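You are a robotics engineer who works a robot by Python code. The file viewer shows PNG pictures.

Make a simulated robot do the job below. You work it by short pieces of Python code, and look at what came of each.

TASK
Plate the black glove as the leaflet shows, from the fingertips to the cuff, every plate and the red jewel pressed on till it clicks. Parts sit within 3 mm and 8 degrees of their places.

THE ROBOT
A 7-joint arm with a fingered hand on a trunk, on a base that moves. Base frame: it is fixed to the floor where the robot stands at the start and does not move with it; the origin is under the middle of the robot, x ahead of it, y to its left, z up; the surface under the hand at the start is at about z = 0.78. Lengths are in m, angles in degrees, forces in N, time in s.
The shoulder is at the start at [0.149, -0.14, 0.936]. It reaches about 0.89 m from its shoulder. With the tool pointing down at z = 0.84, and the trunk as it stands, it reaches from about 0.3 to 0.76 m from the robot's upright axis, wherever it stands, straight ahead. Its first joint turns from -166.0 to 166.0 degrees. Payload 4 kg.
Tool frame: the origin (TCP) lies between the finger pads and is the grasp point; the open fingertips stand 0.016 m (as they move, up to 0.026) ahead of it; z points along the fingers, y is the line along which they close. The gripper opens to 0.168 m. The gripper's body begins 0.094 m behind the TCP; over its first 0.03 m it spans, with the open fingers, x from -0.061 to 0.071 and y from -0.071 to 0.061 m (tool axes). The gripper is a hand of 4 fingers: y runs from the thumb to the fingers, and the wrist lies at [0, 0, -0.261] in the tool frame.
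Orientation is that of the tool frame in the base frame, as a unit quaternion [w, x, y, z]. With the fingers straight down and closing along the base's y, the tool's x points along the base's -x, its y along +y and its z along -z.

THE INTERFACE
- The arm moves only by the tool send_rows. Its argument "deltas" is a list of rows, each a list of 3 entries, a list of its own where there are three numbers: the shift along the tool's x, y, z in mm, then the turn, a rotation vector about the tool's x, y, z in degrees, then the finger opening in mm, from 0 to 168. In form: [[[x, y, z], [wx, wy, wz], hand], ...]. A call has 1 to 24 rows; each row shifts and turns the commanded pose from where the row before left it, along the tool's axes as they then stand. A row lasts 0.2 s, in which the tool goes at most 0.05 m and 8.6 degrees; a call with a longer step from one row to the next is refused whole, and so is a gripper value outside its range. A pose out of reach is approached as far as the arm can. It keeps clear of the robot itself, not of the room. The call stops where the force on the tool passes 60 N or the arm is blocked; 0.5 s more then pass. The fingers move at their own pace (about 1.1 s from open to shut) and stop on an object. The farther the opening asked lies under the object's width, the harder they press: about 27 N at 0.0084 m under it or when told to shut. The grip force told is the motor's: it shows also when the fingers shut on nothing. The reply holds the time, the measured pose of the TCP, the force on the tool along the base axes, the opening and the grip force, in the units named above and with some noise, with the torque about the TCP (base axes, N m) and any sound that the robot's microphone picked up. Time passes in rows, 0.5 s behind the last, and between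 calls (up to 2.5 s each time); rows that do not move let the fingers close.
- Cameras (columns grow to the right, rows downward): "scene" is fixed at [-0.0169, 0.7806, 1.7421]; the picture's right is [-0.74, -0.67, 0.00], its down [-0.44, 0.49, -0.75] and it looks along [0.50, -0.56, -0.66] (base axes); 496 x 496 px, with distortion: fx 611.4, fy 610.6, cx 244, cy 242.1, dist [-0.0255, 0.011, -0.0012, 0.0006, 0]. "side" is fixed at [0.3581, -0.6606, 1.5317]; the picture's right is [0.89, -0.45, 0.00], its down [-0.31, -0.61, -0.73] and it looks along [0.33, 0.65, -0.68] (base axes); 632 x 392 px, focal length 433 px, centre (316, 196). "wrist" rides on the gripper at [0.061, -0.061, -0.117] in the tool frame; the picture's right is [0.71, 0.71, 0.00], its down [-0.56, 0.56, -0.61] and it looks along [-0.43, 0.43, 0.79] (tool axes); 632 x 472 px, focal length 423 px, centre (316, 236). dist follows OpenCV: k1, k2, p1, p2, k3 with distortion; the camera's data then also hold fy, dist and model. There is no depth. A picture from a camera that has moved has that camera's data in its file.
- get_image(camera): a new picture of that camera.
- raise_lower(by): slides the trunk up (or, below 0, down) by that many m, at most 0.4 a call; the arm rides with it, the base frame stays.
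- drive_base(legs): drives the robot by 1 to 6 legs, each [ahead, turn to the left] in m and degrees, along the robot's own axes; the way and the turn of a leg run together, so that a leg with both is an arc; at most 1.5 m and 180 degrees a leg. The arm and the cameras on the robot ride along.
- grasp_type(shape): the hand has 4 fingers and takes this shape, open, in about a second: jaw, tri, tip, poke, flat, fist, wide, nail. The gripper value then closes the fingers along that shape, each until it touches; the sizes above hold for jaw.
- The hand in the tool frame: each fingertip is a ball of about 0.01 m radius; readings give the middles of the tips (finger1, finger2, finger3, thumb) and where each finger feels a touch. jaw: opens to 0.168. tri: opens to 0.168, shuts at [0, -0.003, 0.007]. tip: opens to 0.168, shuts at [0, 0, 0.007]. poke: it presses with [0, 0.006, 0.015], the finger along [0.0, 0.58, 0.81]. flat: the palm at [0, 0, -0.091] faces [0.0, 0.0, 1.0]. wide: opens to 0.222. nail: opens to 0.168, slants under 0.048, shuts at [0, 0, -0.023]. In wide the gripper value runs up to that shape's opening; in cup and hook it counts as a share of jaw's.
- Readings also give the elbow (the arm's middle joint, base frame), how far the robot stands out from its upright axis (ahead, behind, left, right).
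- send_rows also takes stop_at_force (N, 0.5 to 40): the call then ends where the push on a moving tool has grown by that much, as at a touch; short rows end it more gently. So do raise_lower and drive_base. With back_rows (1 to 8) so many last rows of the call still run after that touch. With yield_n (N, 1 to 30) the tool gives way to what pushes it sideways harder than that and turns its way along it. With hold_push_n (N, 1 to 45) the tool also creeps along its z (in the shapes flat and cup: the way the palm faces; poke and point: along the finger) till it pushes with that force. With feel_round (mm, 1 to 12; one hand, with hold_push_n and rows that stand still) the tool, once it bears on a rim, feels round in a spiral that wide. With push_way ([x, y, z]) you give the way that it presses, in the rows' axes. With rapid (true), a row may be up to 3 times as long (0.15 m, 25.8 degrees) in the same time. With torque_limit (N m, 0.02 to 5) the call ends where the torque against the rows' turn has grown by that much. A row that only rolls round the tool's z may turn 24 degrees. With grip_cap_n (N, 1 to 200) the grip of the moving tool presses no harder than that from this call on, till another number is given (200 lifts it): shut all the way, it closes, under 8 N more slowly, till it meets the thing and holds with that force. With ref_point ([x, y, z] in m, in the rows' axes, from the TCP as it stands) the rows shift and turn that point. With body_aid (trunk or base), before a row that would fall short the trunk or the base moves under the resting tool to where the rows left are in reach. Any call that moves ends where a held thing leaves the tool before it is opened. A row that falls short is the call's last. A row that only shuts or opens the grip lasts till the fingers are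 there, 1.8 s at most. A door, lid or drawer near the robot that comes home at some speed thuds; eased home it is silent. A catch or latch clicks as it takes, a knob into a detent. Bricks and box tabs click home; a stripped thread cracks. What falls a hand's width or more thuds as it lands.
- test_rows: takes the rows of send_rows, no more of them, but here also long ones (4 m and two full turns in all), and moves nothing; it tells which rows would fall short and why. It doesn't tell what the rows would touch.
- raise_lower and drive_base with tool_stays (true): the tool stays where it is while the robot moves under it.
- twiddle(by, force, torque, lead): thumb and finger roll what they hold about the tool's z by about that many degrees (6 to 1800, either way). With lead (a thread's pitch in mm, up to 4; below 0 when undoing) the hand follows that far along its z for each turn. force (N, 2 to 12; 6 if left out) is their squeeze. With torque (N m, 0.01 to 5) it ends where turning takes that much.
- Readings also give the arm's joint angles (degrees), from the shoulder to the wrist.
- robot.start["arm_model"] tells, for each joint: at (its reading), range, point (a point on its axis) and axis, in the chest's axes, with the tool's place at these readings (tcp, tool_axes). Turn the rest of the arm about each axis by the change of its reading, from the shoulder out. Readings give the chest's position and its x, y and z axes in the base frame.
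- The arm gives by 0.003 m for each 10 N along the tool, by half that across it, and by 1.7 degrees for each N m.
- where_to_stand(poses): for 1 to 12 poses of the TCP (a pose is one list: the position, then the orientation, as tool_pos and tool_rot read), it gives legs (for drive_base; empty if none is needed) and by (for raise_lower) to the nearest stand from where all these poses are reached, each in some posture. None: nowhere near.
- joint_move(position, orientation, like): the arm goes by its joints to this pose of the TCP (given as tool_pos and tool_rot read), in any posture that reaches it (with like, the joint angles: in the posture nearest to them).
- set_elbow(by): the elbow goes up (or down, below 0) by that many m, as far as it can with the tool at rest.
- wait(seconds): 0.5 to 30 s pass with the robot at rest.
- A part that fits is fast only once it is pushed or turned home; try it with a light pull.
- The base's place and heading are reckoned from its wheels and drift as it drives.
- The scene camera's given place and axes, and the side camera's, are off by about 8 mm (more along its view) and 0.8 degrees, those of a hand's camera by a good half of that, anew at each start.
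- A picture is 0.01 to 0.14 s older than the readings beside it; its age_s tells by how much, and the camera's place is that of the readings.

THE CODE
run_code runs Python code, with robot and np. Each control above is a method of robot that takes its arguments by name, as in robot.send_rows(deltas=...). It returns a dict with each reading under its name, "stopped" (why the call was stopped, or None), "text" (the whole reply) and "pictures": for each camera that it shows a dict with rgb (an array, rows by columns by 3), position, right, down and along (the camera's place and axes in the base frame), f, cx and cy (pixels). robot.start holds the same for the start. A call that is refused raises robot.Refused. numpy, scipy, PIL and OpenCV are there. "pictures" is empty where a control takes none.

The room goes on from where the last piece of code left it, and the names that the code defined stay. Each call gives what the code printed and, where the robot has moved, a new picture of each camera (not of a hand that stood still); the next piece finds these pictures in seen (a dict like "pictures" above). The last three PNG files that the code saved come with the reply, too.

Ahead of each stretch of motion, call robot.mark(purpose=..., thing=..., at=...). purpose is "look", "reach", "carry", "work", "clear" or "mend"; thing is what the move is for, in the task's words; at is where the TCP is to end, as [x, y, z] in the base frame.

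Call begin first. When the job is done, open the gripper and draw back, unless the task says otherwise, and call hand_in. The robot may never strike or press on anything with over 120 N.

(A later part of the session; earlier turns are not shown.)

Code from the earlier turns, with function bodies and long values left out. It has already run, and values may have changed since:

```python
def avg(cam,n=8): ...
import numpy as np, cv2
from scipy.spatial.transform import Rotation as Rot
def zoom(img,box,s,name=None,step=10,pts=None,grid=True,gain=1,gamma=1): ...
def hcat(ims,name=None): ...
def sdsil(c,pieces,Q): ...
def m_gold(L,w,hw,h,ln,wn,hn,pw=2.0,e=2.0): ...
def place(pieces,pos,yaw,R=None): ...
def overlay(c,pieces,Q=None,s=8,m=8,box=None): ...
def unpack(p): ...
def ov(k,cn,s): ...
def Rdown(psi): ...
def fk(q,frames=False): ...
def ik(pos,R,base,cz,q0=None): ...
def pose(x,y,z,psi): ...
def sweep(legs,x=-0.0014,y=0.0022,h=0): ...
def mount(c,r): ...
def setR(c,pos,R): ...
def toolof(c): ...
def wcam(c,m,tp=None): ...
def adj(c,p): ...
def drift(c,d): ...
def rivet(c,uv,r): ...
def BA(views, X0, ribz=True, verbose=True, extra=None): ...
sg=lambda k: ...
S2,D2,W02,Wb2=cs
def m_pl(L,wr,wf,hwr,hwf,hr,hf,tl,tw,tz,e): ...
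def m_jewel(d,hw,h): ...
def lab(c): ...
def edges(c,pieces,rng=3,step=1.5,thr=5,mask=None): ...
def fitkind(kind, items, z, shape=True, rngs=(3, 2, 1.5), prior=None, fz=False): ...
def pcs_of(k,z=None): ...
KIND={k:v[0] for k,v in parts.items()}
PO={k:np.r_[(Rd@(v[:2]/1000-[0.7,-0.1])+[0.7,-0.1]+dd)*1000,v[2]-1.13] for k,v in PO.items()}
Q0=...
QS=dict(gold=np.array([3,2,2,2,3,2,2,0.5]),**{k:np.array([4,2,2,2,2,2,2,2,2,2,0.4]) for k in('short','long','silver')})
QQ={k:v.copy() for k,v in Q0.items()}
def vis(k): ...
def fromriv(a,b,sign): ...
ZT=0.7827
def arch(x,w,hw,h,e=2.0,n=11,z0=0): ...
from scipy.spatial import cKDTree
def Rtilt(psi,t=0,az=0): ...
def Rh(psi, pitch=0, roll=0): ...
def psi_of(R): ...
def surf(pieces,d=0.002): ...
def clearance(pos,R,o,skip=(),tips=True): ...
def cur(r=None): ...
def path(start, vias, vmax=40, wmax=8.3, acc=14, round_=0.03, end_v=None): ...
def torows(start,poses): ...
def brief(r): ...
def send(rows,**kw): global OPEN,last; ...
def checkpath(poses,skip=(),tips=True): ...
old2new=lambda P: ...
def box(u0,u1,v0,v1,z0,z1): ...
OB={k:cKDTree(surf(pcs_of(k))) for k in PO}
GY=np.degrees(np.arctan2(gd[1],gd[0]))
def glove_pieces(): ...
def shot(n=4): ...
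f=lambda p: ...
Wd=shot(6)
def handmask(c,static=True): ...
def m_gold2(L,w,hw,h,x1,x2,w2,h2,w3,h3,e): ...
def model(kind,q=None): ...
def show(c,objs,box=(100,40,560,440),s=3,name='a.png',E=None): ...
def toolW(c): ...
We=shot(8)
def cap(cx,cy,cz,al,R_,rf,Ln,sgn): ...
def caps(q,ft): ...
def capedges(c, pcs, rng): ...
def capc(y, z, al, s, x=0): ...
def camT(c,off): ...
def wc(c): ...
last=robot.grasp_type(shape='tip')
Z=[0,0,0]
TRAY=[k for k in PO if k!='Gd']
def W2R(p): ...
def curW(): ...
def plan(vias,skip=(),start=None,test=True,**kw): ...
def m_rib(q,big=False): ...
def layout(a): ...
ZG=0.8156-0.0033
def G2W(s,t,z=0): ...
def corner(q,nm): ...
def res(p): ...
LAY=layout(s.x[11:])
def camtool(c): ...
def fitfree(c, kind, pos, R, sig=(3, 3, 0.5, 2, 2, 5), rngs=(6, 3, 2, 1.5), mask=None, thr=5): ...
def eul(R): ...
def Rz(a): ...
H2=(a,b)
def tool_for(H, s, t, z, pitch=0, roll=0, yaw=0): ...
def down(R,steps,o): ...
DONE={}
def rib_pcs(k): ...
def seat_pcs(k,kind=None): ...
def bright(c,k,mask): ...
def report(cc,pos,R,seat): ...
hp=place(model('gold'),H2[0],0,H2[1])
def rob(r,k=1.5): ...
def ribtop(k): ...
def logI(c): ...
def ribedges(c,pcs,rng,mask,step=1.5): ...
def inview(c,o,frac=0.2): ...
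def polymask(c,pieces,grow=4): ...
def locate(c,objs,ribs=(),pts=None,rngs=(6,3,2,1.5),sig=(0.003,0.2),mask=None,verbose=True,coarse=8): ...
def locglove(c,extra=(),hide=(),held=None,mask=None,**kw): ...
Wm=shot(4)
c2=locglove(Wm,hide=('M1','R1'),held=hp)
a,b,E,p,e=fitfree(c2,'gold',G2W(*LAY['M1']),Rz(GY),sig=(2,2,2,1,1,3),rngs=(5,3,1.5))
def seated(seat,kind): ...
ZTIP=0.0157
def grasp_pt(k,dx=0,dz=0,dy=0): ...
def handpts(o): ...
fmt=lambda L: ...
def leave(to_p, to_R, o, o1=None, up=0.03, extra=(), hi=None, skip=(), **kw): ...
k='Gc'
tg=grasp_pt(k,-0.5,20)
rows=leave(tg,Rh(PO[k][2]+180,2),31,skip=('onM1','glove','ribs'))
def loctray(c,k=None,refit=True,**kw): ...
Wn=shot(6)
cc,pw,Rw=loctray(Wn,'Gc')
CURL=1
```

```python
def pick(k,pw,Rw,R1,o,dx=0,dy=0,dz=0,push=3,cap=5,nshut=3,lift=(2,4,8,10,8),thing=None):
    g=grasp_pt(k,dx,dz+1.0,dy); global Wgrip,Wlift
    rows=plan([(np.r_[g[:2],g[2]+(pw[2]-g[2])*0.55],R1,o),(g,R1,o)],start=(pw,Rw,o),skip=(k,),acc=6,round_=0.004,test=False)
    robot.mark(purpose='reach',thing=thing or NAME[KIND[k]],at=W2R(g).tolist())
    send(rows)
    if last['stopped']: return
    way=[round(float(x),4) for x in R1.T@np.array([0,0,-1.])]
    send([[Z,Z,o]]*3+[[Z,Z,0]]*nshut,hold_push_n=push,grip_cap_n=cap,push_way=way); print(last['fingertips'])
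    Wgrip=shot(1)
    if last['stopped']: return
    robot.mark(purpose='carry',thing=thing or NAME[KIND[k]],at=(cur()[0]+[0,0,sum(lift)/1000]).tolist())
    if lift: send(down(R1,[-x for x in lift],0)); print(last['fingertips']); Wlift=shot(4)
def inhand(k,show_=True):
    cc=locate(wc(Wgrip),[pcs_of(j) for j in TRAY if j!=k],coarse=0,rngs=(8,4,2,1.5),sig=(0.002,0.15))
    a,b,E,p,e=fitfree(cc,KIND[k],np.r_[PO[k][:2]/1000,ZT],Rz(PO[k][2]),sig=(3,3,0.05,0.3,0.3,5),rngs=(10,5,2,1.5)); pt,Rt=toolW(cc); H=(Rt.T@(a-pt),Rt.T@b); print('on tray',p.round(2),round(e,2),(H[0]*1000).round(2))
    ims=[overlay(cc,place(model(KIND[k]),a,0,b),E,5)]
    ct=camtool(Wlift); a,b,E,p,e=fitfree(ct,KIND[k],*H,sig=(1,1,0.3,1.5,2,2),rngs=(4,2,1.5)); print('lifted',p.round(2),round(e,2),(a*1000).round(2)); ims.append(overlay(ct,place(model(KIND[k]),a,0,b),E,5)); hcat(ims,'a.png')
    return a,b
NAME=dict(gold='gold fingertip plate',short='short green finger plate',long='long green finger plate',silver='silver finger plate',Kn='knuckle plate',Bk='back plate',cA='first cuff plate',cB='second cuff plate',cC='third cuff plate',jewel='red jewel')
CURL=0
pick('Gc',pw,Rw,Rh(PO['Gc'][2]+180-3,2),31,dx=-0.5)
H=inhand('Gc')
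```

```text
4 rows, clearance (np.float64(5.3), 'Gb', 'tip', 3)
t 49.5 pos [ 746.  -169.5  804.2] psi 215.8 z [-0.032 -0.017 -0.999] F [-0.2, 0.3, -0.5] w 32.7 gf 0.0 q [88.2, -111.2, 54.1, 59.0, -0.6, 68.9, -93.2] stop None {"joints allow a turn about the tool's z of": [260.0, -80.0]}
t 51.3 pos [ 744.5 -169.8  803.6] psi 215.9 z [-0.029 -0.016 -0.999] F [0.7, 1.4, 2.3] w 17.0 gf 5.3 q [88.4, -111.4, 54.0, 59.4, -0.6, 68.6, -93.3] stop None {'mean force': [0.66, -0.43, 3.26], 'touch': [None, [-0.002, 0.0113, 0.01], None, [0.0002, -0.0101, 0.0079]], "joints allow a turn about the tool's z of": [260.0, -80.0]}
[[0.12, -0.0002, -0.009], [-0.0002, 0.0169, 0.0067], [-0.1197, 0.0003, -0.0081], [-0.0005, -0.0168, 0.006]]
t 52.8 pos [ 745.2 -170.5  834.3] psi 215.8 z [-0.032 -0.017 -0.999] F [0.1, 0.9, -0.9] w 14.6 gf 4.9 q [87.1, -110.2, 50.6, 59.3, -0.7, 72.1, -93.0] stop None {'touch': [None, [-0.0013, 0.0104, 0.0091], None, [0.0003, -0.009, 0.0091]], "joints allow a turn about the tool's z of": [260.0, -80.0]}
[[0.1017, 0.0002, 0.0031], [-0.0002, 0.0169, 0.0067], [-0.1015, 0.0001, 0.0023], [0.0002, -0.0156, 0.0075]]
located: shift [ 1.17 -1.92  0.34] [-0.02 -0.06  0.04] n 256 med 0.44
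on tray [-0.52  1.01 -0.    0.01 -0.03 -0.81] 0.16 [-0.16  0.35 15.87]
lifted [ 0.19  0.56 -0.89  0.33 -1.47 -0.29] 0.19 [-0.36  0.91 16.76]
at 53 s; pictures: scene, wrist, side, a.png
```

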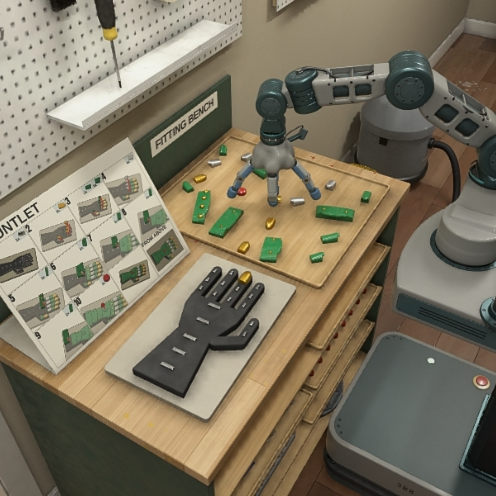

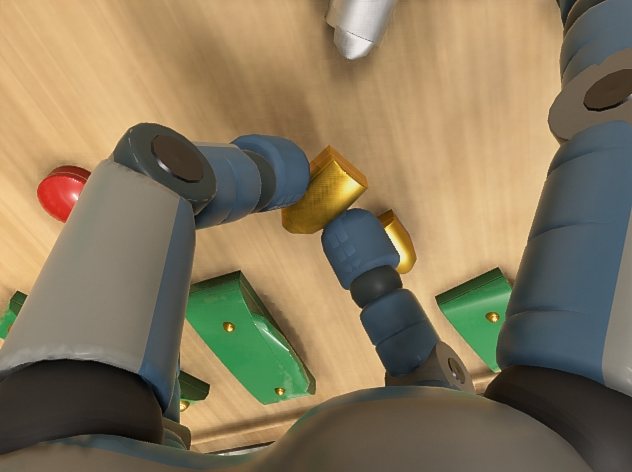

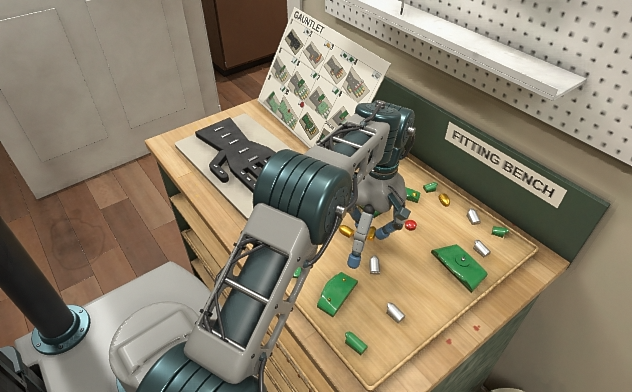

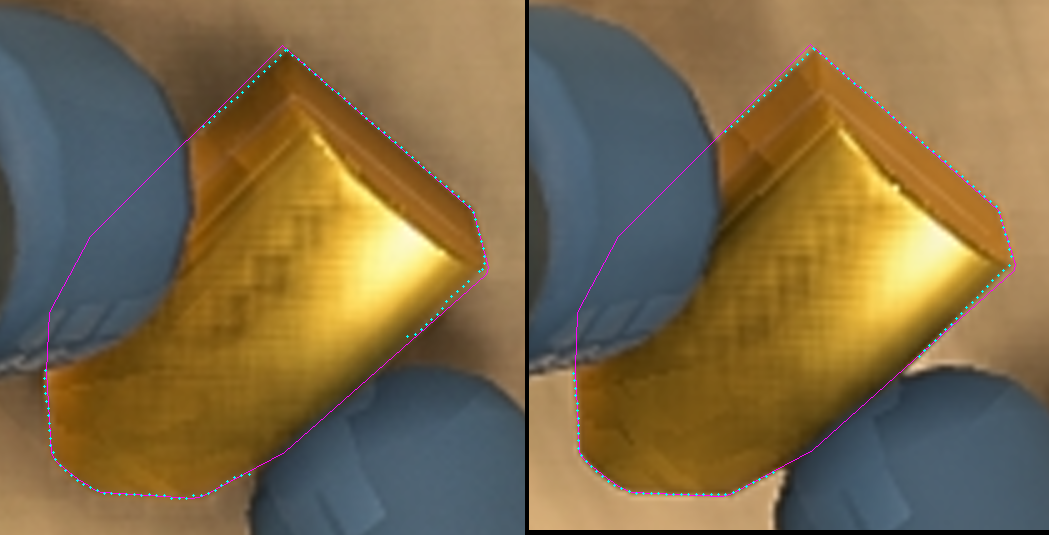

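```python
def m_gold2(L,w,hw,h,x1,x2,w2,h2,w3,h3,e,wr,hr):
    return [np.r_[arch(-L/2,wr,hw,hr,e),arch(x1,w,hw,h,e),arch(x2,w2,min(hw,h2-1),h2,e),arch(L/2,w3,min(hw,h3-1),h3,e)]/1000]
Q0['gold']=np.r_[QQ['gold'],19.3,12]; QS['gold']=np.r_[QS['gold'],1,1]; QQ['gold']=Q0['gold'].copy()
PO['Gd']=np.array([746.5,-286.8,87.7]); PO['Gc0']=np.array([746.4,-173.8,39.4]); KIND['Gc0']='gold'
Wd3=locate(wc(Wd),[pcs_of(k) for k in TRAY+['Gd'] if k!='Gc'],coarse=0); We3=locate(wc(We),[pcs_of(k) for k in TRAY+['Gd'] if k!='Gc'],coarse=0)
it={'Ga':vis('Ga'),'Gb':vis('Gb'),'Gc0':vis('Gc')+[Wd3],'Gd':vis('Gd')+[Wd3,We3],'Gc':[cc]}
E,z,e=fitkind('gold',it,ZT,rngs=(2,1.5)); print(QQ['gold'].round(1),e)
H=inhand('Gc')
def taken(k): TRAY.remove(k); del OB[k]
taken('Gc'); CURL=2
def carry(H,seat,z=11,psi=None,hi=None,via=None,skip=(),ds=0,dt=0,**kw):
    p0,R0=curW(); p1,R1=tool_for(H,LAY[seat][0]+ds,LAY[seat][1]+dt,z,**kw); a=psi_of(R0)%360; b=psi or psi_of(R1)%360
    hi=hi or p1[2]+0.018; sl=lambda f:Rh(a+(b-a)*f)@Rot.from_rotvec((1-f)*Rot.from_matrix(Rdown(a).T@R0).as_rotvec()+f*Rot.from_matrix(Rdown(b).T@R1).as_rotvec()).as_matrix()
    v=via or [(0.15,0.15,hi),(0.5,0.5,hi),(0.87,0.87,hi)]
    rows=plan([(np.r_[(p0*(1-f)+p1*f)[:2],zz],sl(g),0) for f,g,zz in v]+[(p1,R1,0)],acc=14,skip=skip,round_=0.02)
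    return rows,p1
rows,p1=carry(H,'P1')
robot.mark(purpose='carry',thing='gold fingertip plate',at=W2R(p1).tolist())
send(rows)
def overseat(H,kind,seat,hide=(),extra=(),hsig=(1,1,0.3,1.5,2,2),rngs=(4,2,1.5)):
    global Wov
    Wov=shot(6); ct=camtool(Wov); a,b,E,p,e=fitfree(ct,kind,*H,sig=hsig,rngs=rngs); print('in hand moved',p.round(2),round(e,2),(a*1000).round(2)); H=(a,b)
    c2=locglove(Wov,hide=(seat,)+tuple(hide),held=place(model(kind),a,0,b),extra=extra); pw,Rw=toolW(c2); report(c2,pw+Rw@a,Rw@b,seat); print('dW',((cur()[0]-pw)*1000).round(1))
    show(c2,c2['objs']+[place(model(kind),pw+Rw@a,0,Rw@b)],(100,0,632,420),2.8,'b.png',c2['E']+[E]); return H,pw,Rw
H,pw,Rw=overseat(H,'gold','P1')
```

```text
located: shift [ 2.15 -2.52 -0.76] [-0.    0.01  0.07] n 357 med 0.3
located: shift [ 2.62 -1.22 -0.21] [ 0.07 -0.04 -0.06] n 270 med 0.36
[33.8 20.8  6.7 13.1  2.3 11.1 16.4 12.2  5.9  8.8  3.1 19.4 10.7] 0.12002166556702787
located: shift [ 1.22 -1.83  0.3 ] [-0.04 -0.05  0.05] n 253 med 0.39
on tray [-0.42  1.06 -0.   -0.01  0.02 -0.95] 0.13 [-0.14  0.43 15.84]
lifted [-0.17  0.21 -0.2  -0.11  0.26  0.24] 0.08 [ 0.03  0.63 16.04]
17 rows, clearance (np.float64(11.5), 'ribs', 'tip', 16)
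every row is in reach
t 56.6 pos [685.6 110.8 844.3] psi 99.9 z [ 0.005  0.025 -1.   ] F [-0.5, 0.2, 0.1] w 14.6 gf 5.1 q [40.4, -92.6, 57.2, 45.2, -2.0, 76.2, 53.2] stop None {'touch': [None, [-0.0012, 0.0098, 0.0085], None, [0.0, -0.0087, 0.0089]], "joints allow a turn about the tool's z of": [120.0, -290.0]}
in hand moved [ 0.01 -0.04 -0.14  0.17 -0.52 -0.09] 0.12 [ 0.01  0.59 16.18]
located: shift [ 0.68 -0.13  0.54] [-0.08  0.12  0.27] n 353 med 0.47
P1 s,t,z [-1.47  0.17 10.73] yaw,pitch,roll [ 0.52 -0.72  0.22]
dW [0.1 0.2 5.1]
at 57 s; pictures: scene, wrist, side, a.png, b.png
```

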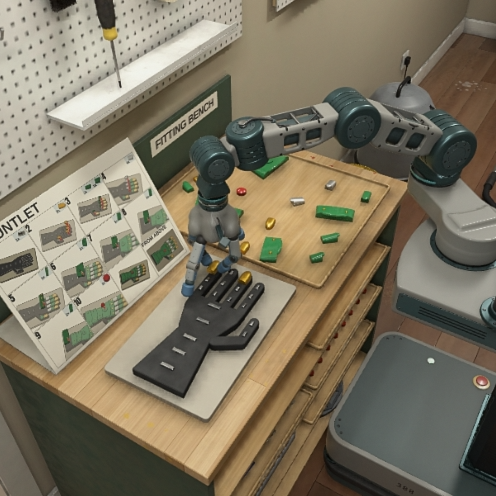

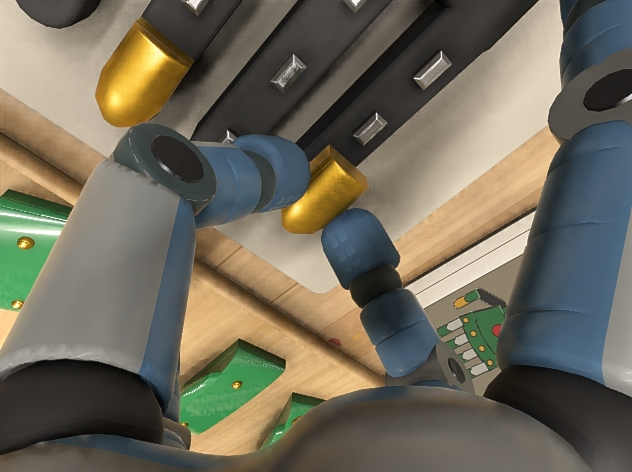

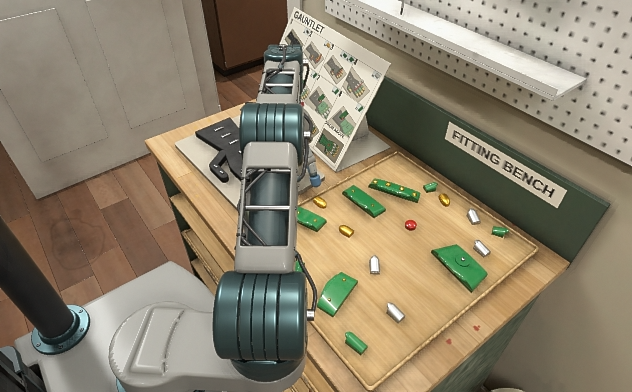

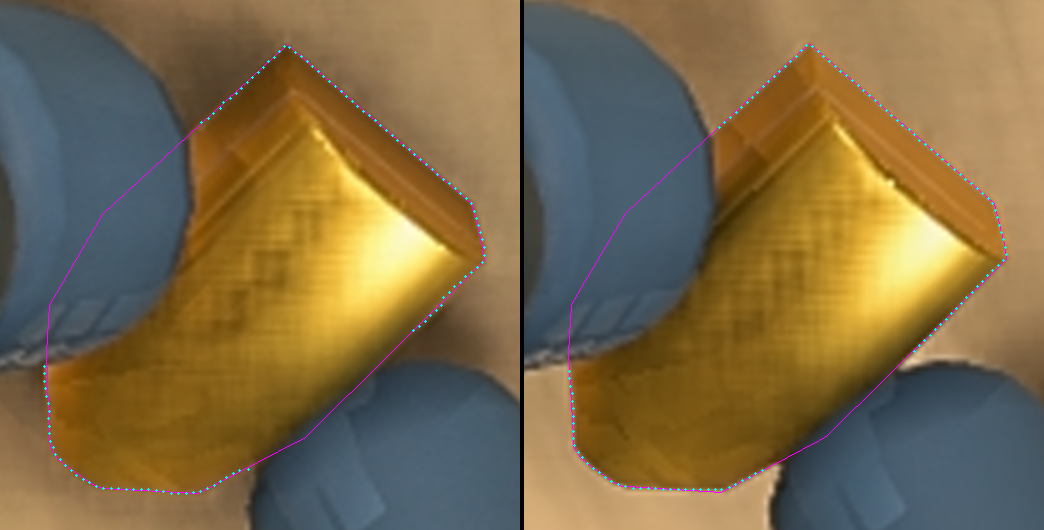

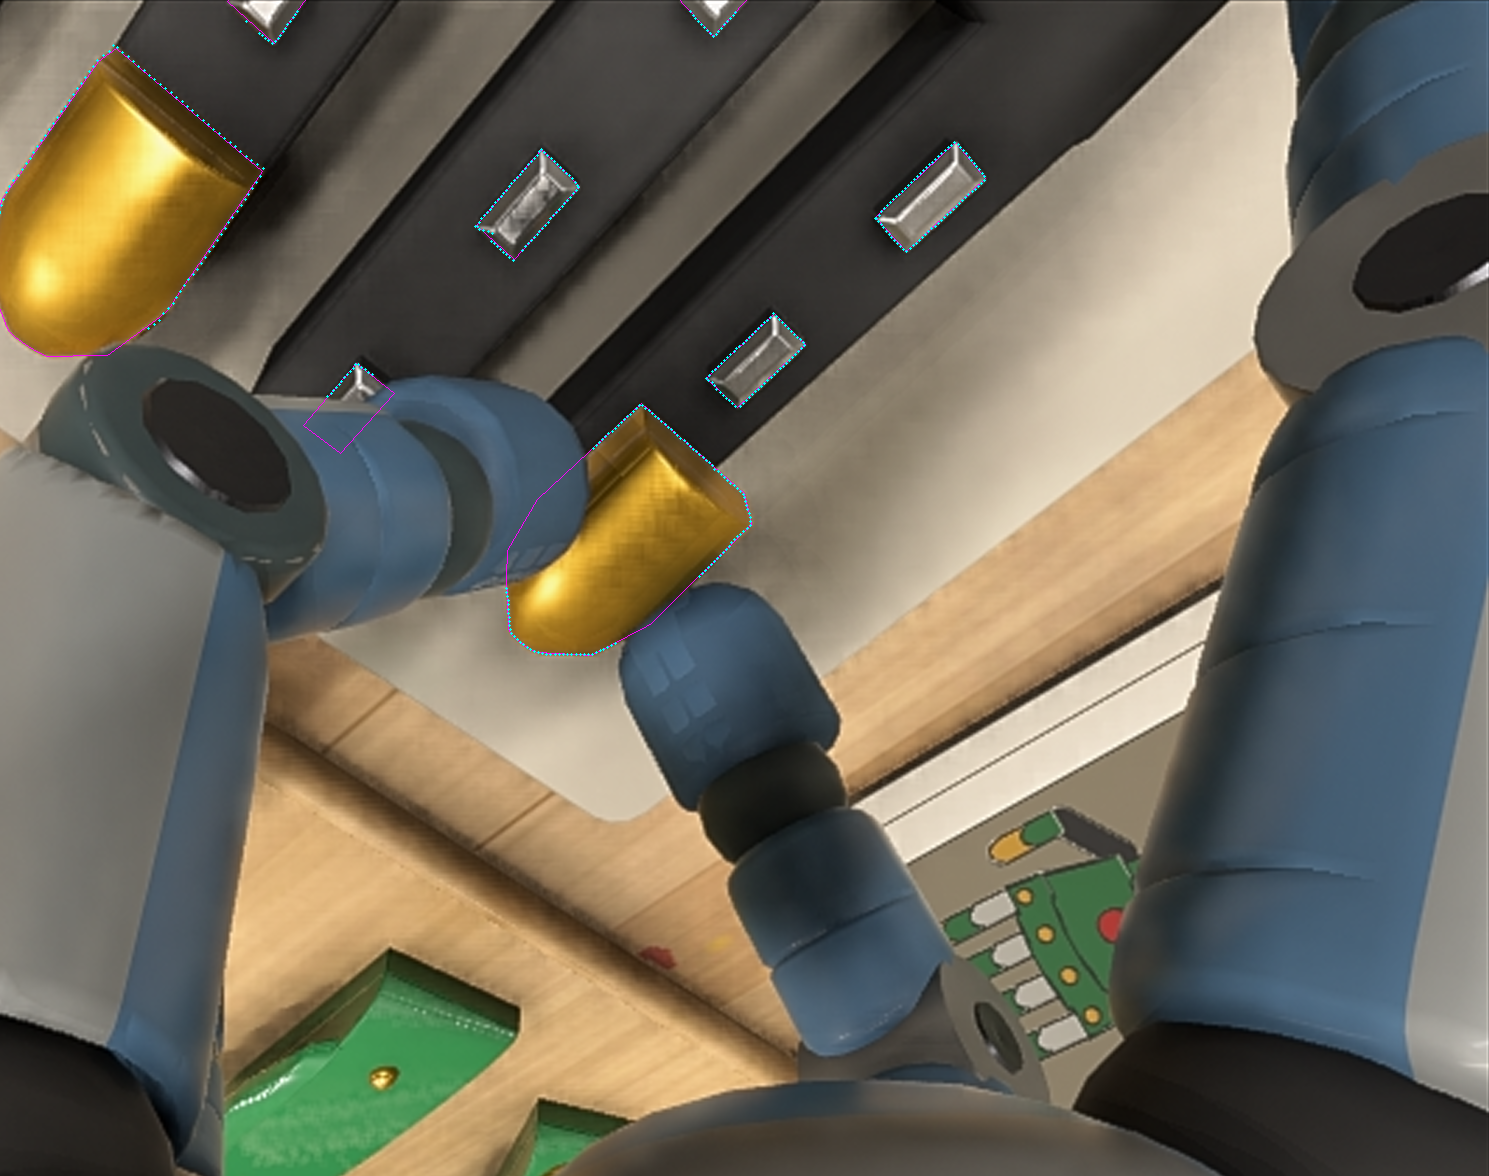

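```python
def seat_down(H,pw,Rw,seat,kind,z0=5.5,over=2.2,F=7,**kw):
    p1,R1=tool_for(H,*LAY[seat],z0,**kw)
    rows=plan([(p1,R1,0)],start=(pw,Rw,0),acc=3,test=False); n=int(np.ceil((z0+over)/1.2))
    robot.mark(purpose='carry',thing=NAME[kind],at=W2R(p1-[0,0,z0/1000]).tolist())
    send(rows+down(R1,[(z0+over)/n]*n,0),stop_at_force=F); return 'snap' in str(last.get('heard',''))
def check(H,kind,seat,hide=(),name='b.png',sig=(2,2,2,1,1,3),rngs=(5,3,1.5),init=None):
    global Wck
    Wck=shot(4); c2=locglove(Wck,hide=(seat,)+tuple(hide),held=place(model(kind),H[0],0,H[1]) if H else None,mask=handmask(Wck)|polymask(wc(Wck),seat_pcs(seat,kind),6))
    a,b,E,p,e=fitfree(c2,kind,*(init or (G2W(*LAY[seat]),Rz(GY))),sig=sig,rngs=rngs,mask=handmask(Wck)); print('seen',end=' '); report(c2,a,b,seat); pw,Rw=toolW(c2)
    if H: print('as held',end=' '); report(c2,pw+Rw@H[0],Rw@H[1],seat)
    if name: show(c2,c2['objs']+[place(model(kind),a,0,b)],(150,30,550,370),3.2,name,c2['E']+[E])
    return pw,Rw,a,b
def pull(kind,d=4.2):
    robot.mark(purpose='work',thing=NAME[kind],at=(cur()[0]+[0,0,0.002]).tolist())
    send(down(cur()[1],[-d/2,-d/2,0,0],0))
ok=seat_down(H,pw,Rw,'P1','gold')
if ok: pull('gold')
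check(H,'gold','P1');
```

```text
3 rows, clearance (np.float64(6.6), 'glove', 'tip', 2)
t 58.9 pos [684.3 109.1 835.1] psi 99.5 z [ 0.     0.034 -0.999] F [-1.0, -1.3, 5.5] w 14.7 gf 5.2 q [41.4, -93.0, 58.0, 46.0, -3.5, 74.2, 54.6] stop None {'touch': [None, [-0.0003, 0.0112, 0.0095], None, [0.0, -0.009, 0.008]], "joints allow a turn about the tool's z of": [110.0, -290.0], 'heard': 'snap'}
t 59.7 pos [684.3 109.  835.7] psi 99.5 z [-0.003  0.031 -1.   ] F [0.5, -0.7, -1.0] w 14.5 gf 5.0 q [41.2, -92.8, 57.7, 46.1, -3.6, 74.5, 54.7] stop None {'mean force': [0.61, -0.65, -1.34], 'touch': [None, [-0.0009, 0.0099, 0.0086], None, [0.0, -0.0095, 0.0095]], "joints allow a turn about the tool's z of": [110.0, -290.0]}
located: shift [ 1.96  1.05 -0.96] [-0.07  0.1   0.21] n 370 med 0.44
seen P1 s,t,z [-0.14 -0.33  0.21] yaw,pitch,roll [0.19 0.01 0.01]
as held P1 s,t,z [-0.45 -0.53  1.29] yaw,pitch,roll [-0.01 -0.31 -0.15]
at 60 s; pictures: scene, wrist, side, b.png
```

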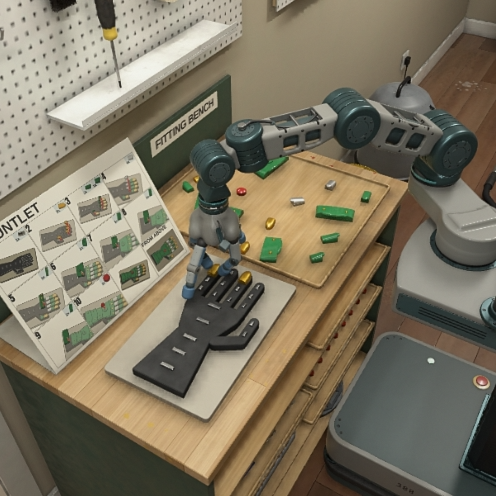

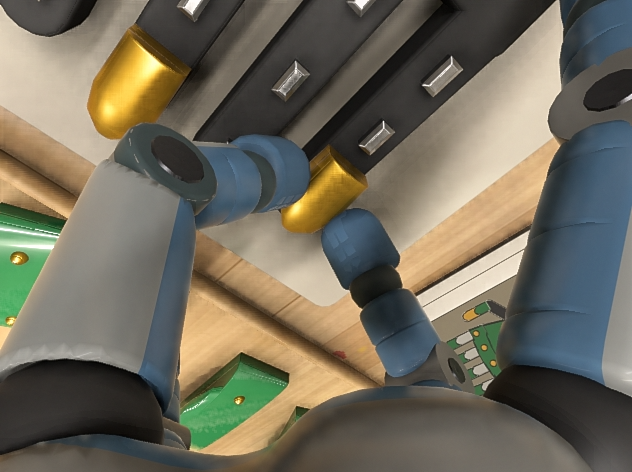

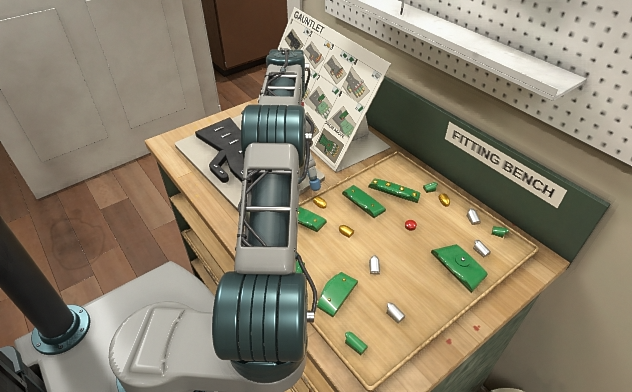

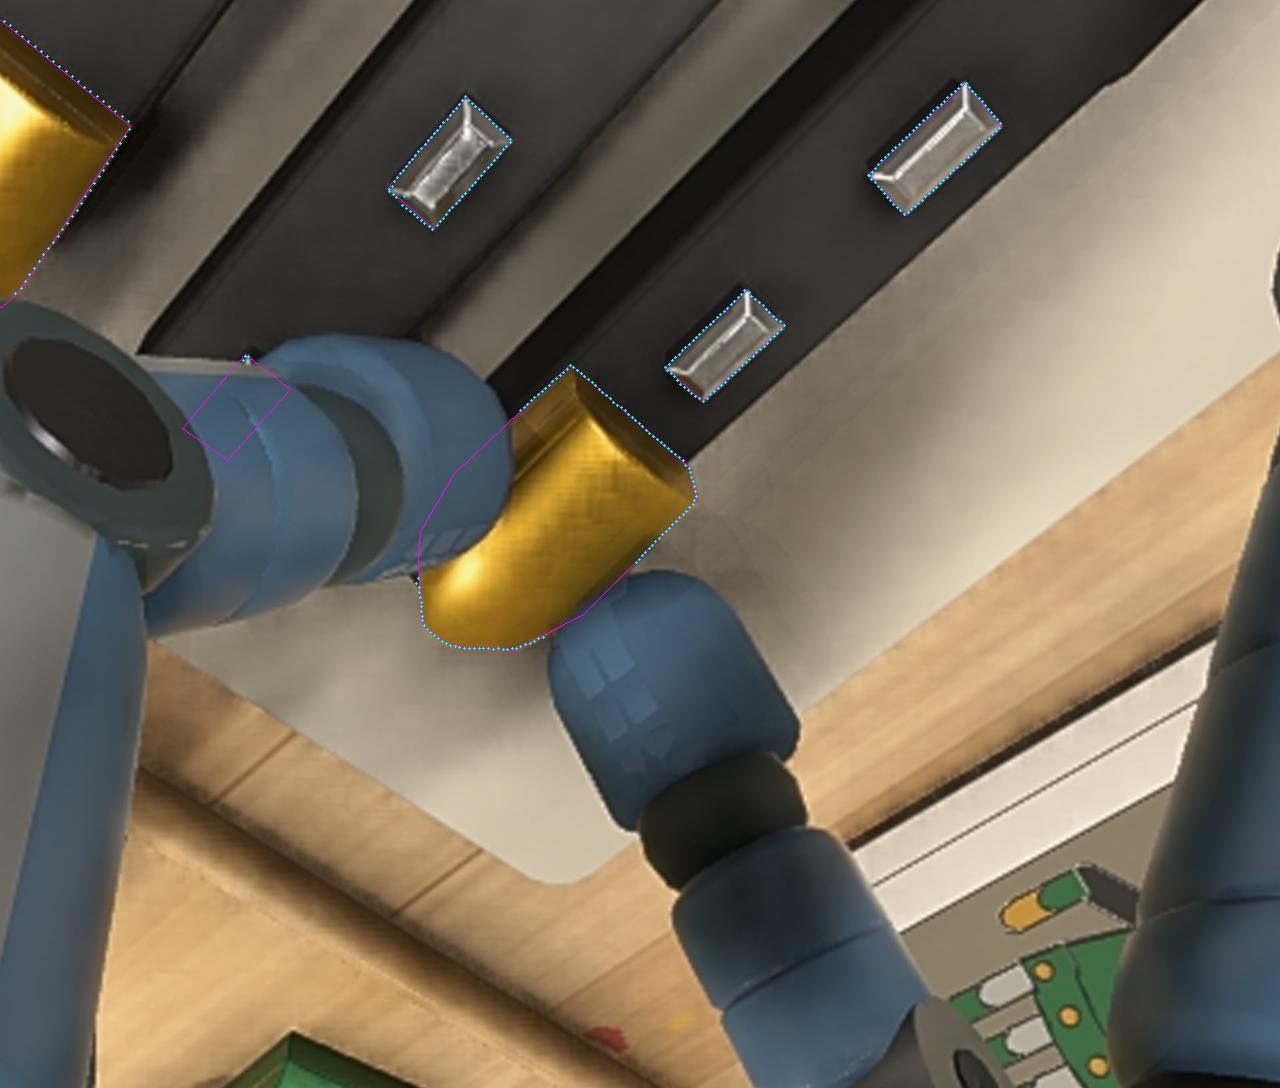

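```python
seated('P1','gold'); CURL=1; k='Gb'
for pt in(0,2,3,4): print(pt,fmt(clearance(grasp_pt(k),Rh(PO[k][2]-90,pt),43,skip=(k,))[:3]))
CURL=0; tg=grasp_pt(k,0,20)
rows=leave(tg,Rh(PO[k][2]-90,3),43,o1=31,skip=('onP1','glove','ribs'))
robot.mark(purpose='reach',thing='gold fingertip plate',at=W2R(grasp_pt(k)).tolist())
send(rows)
Wn=shot(6); cc,pw,Rw=loctray(Wn,k); show(cc,cc['objs'],(0,0,632,472),2,'a.png',cc['E'])
```

```text
0 [(-1.9, 'cC', 'idle'), (7.1, 'cA', 'tip'), (11.2, 'tray', 'idle')]
2 [(1.9, 'cC', 'idle'), (7.0, 'cA', 'tip'), (7.2, 'tray', 'idle')]
3 [(3.8, 'cC', 'idle'), (5.2, 'tray', 'idle'), (7.0, 'cA', 'tip')]
4 [(3.2, 'tray', 'idle'), (5.7, 'cC', 'idle'), (7.0, 'cA', 'tip')]
13 rows, clearance (np.float64(13.6), 'Gb', 'tip', 12)
every row is in reach
t 63.6 pos [ 713.8 -117.9  822.5] psi 23.4 z [ 0.047  0.028 -0.998] F [-0.3, -0.3, -0.7] w 40.7 gf 0.1 q [84.1, -115.1, 44.4, 72.4, 1.0, 60.1, 105.6] stop None {"joints allow a turn about the tool's z of": [70.0, -280.0]}
located: shift [ 0.66 -0.75 -0.5 ] [ 0.12 -0.01  0.1 ] n 362 med 0.42
Gb moved by [ 0.21 -0.05 -0.25] err 0.16 100
tool [ 715.7 -119.7  817. ] 23.5 [ 0.047  0.029 -0.998] dW [-1.9  1.8  5.5]
at 64 s; pictures: scene, wrist, side, a.png
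```

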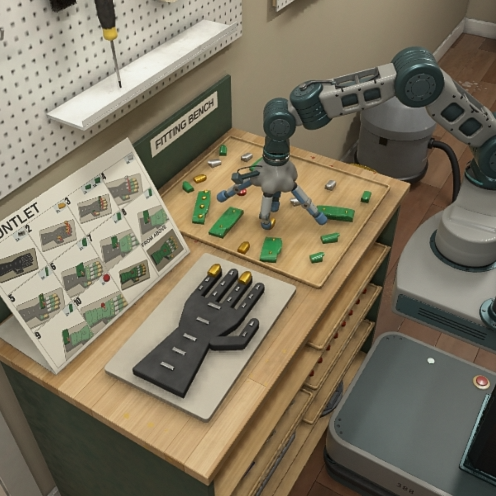

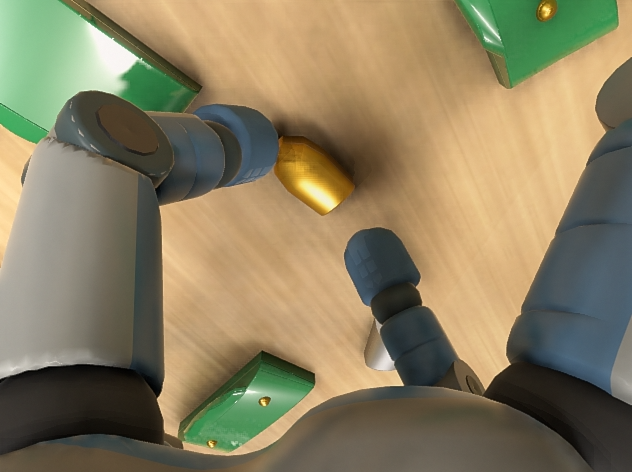

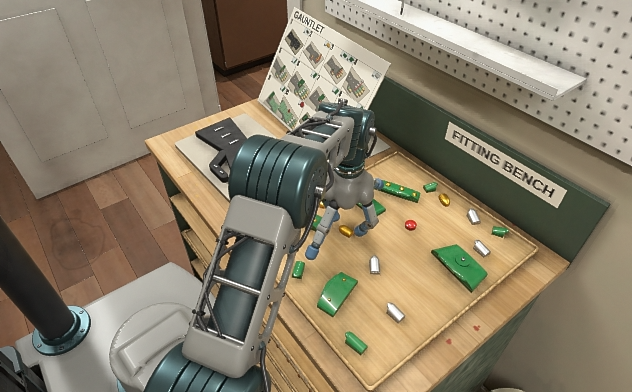

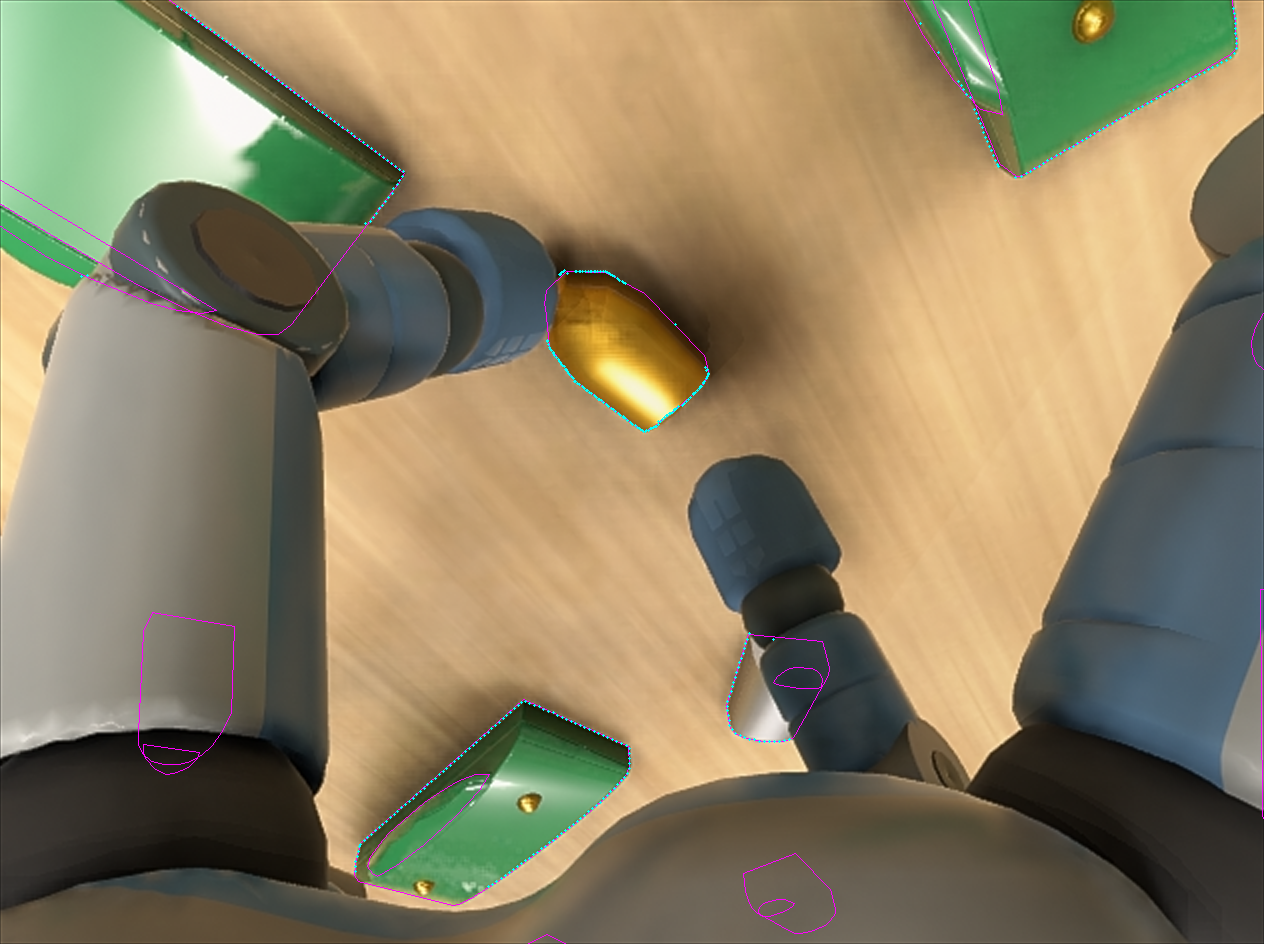

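```python
pick('Gb',pw,Rw,Rh(PO['Gb'][2]-90,3,1.5),43,dy=0.45,dz=0.7)
H=inhand('Gb')
```

```text
4 rows, clearance (np.float64(7.2), 'cA', 'tip', 3)
t 64.6 pos [ 714.1 -116.6  805.9] psi 23.1 z [ 0.06  -0.004 -0.998] F [-0.1, 0.1, 1.5] w 40.8 gf 0.0 q [83.0, -116.0, 46.0, 73.2, 4.8, 58.3, 104.8] stop None {'touch': [None, None, None, [-0.0059, -0.0324, 0.018]], "joints allow a turn about the tool's z of": [70.0, -280.0]}
t 66.9 pos [ 713.8 -117.5  804.7] psi 23.1 z [ 0.062 -0.002 -0.998] F [0.5, 0.3, 3.8] w 30.9 gf 5.1 q [83.0, -116.0, 46.0, 73.3, 4.7, 58.0, 104.8] stop None {'mean force': [-0.35, 0.29, 2.11], 'touch': [[0.1034, -0.0009, 0.0094], [0.001, 0.0168, 0.007], None, [-0.001, -0.019, 0.0101]], "joints allow a turn about the tool's z of": [70.0, -280.0]}
[[0.1063, 0.0, 0.0009], [-0.0002, 0.0241, 0.0055], [-0.1058, 0.0001, 0.0002], [0.0001, -0.0247, 0.0066]]
t 68.4 pos [ 712.7 -117.   835.1] psi 23.1 z [ 0.062 -0.004 -0.998] F [-0.4, 0.0, 0.1] w 30.8 gf 5.2 q [81.8, -115.1, 42.5, 73.0, 5.4, 61.9, 104.5] stop None {'touch': [None, [-0.0003, 0.0167, 0.0088], None, [-0.0011, -0.0185, 0.0097]], "joints allow a turn about the tool's z of": [70.0, -280.0]}
[[0.1014, -0.0004, 0.0019], [-0.0002, 0.0241, 0.0055], [-0.1109, 0.0004, -0.0024], [0.0001, -0.0247, 0.0066]]
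located: shift [ 0.65 -1.43  1.28] [0.2  0.02 0.09] n 211 med 0.21
on tray [ 0.13 -0.24  0.   -0.04  0.04  1.11] 0.19 [-1.57 -0.65 17.33]
lifted [ 0.4  -0.32  0.05 -0.57  1.17 -0.55] 0.07 [-1.26 -1.06 17.28]
at 68 s; pictures: scene, wrist, side, a.png
```

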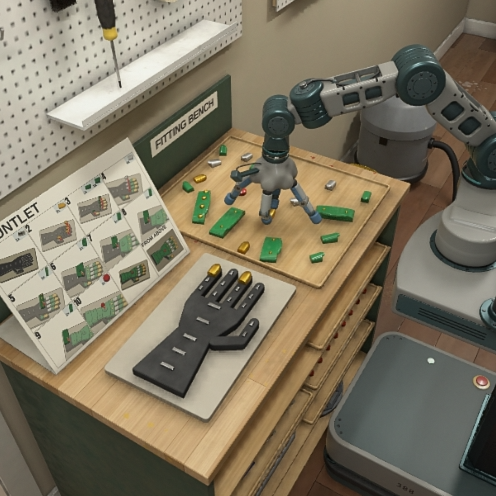

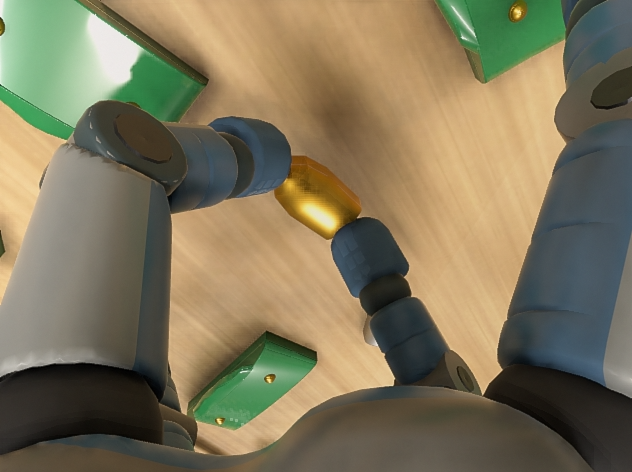

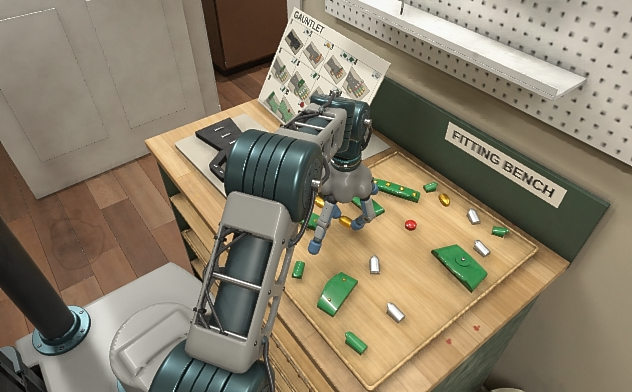

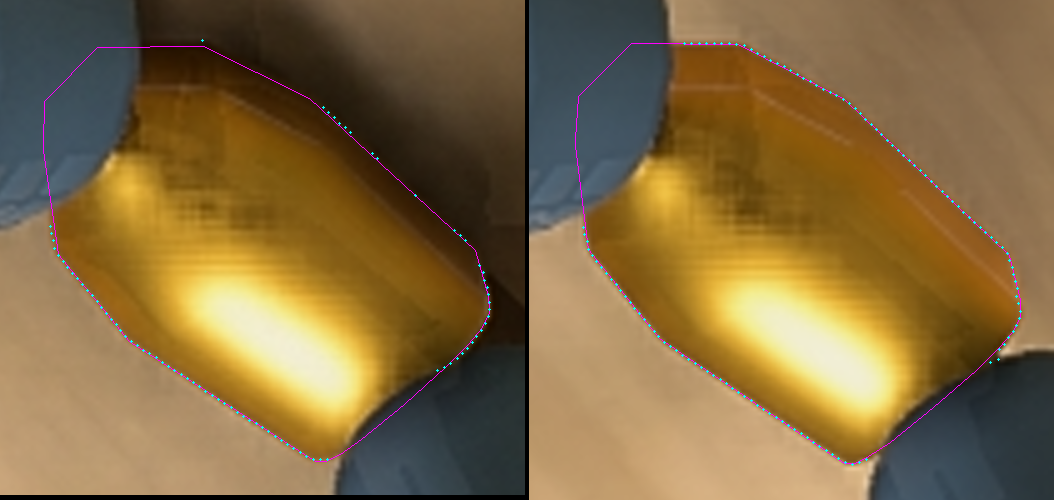

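```python
taken('Gb'); CURL=2
rows,p1=carry(H,'R1',z=12,hi=ZG+0.016+0.032)
robot.mark(purpose='carry',thing='gold fingertip plate',at=W2R(p1).tolist())
send(rows)
H,pw,Rw=overseat(H,'gold','R1')
```

```text
23 rows, clearance (np.float64(11.6), 'ribs', 'tip', 22)
every row is in reach
t 71.7 pos [680.6   0.3 865.7] psi 117.9 z [-0.007  0.051 -0.999] F [0.5, 0.3, 0.1] w 16.0 gf 0.1 q [62.7, -106.0, 44.5, 63.7, -6.2, 69.6, 30.4] stop stopped in row 15: the held thing left the tool; the commanded pose is now the measured one {"joints allow a turn about the tool's z of": [140.0, -200.0], 'stopped in row 15': 'the held thing left the tool; the commanded pose is now the measured one'}
in hand moved [ 0.4   0.56 -0.01  0.07 -0.47  2.67] 0.65 [-1.83 -1.45 17.26]
located: shift [1.23 0.82 0.29] [-0. -0.  0.] n 76 med 0.24
R1 s,t,z [95.05  7.14 29.64] yaw,pitch,roll [-70.62   0.46   0.12]
dW [-0.7 -1.   6.4]
at 72 s; pictures: scene, wrist, side, b.png
```

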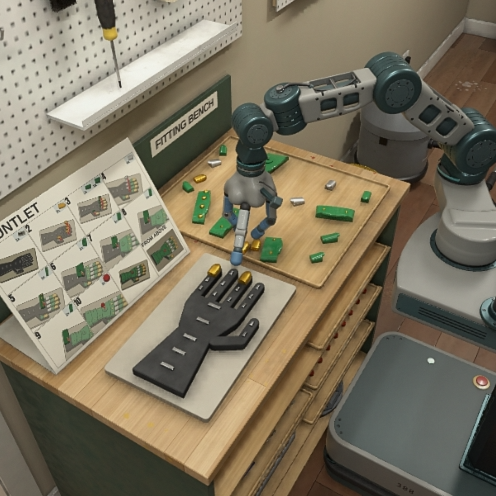

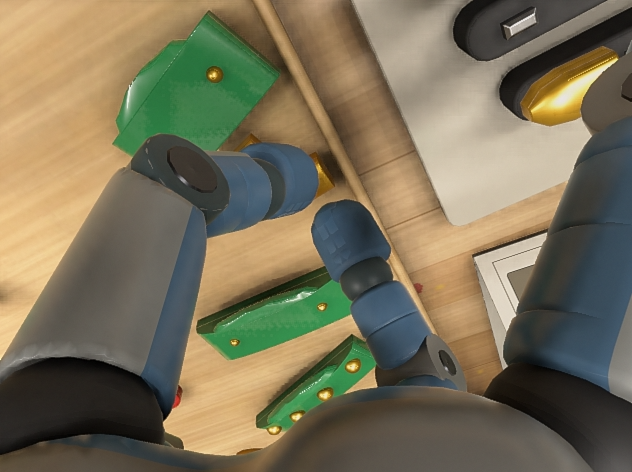

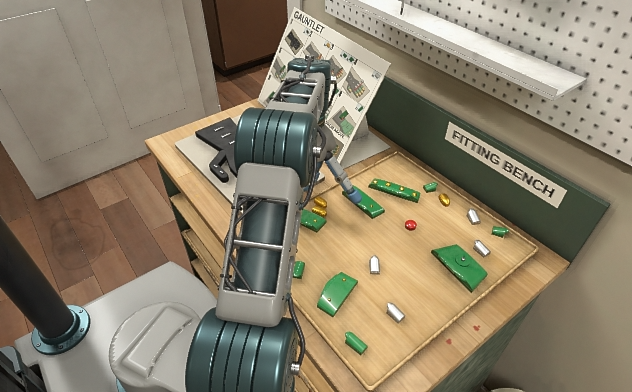

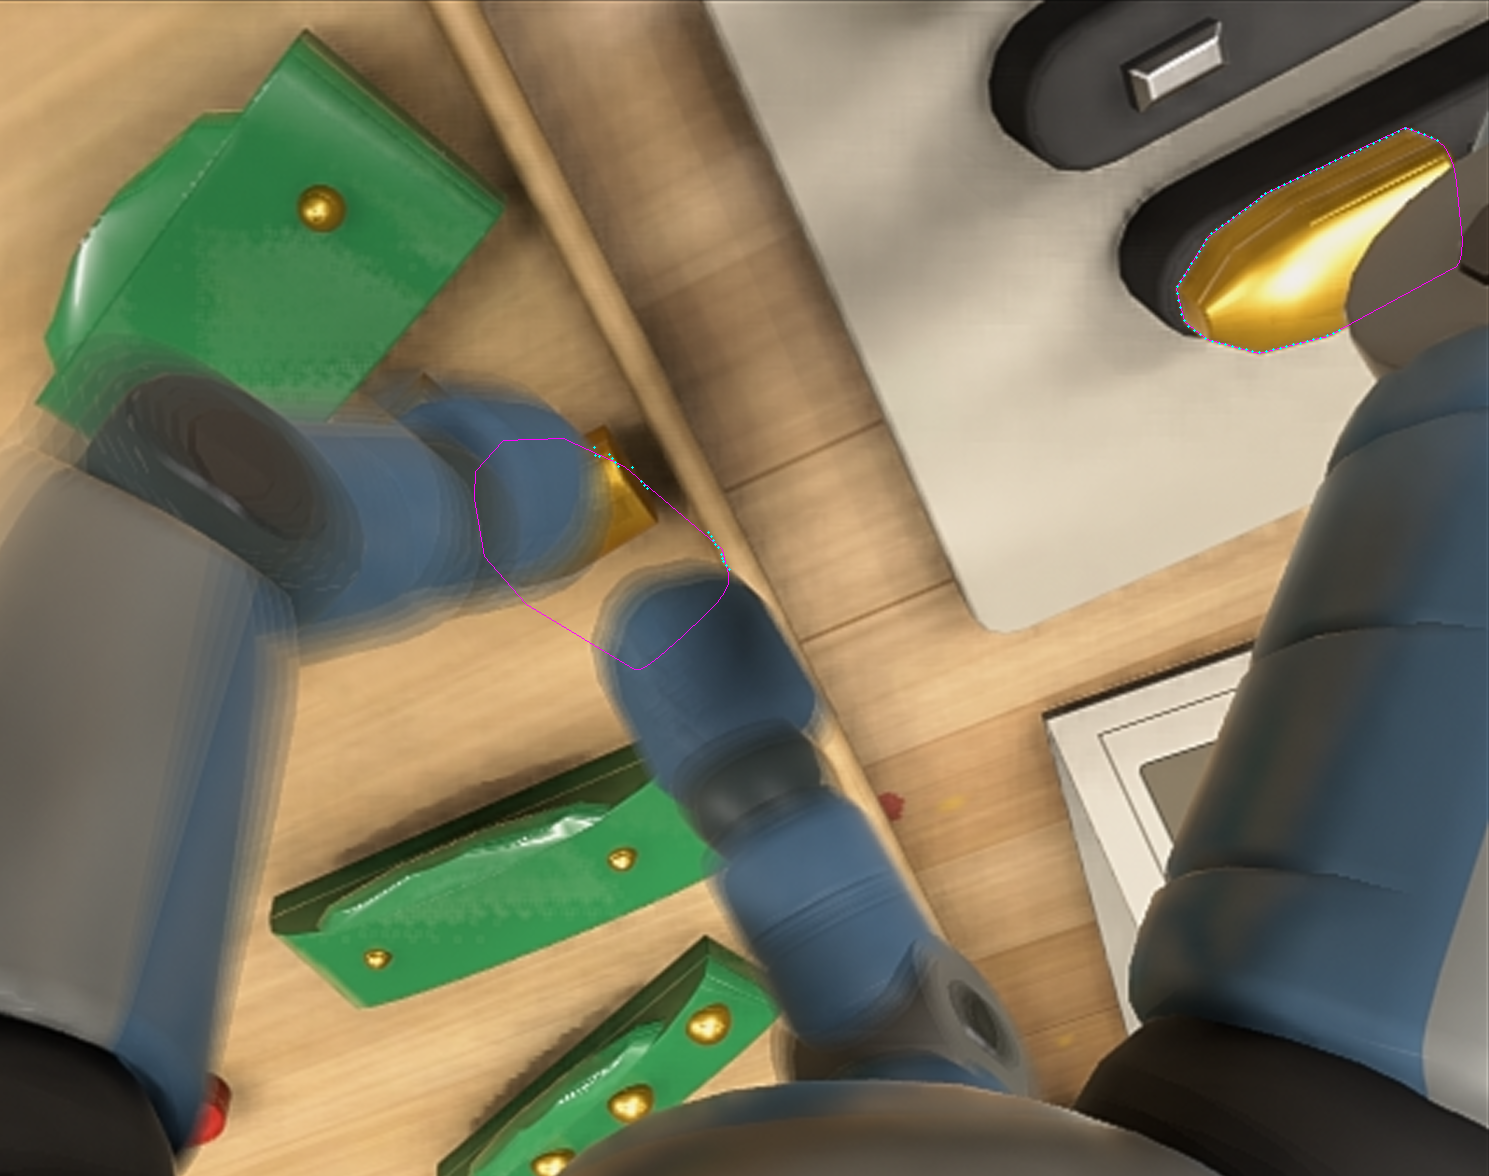

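```python
def fixed(n=6):
    s=dict(S2); s['rgb']=avg('scene',n)['rgb']; d=dict(D2); d['rgb']=avg('side',n)['rgb']; return s,d
Sn,Dn=fixed()
hcat([zoom(Sn['rgb'],(225,220,295,275),12),zoom(Dn['rgb'],(295,180,345,235),12)],'a.png')
Wn=shot(4); zoom(Wn['rgb'],(190,90,400,260),5,'b.png')
```

```text
at 72 s; pictures: a.png, b.png
```

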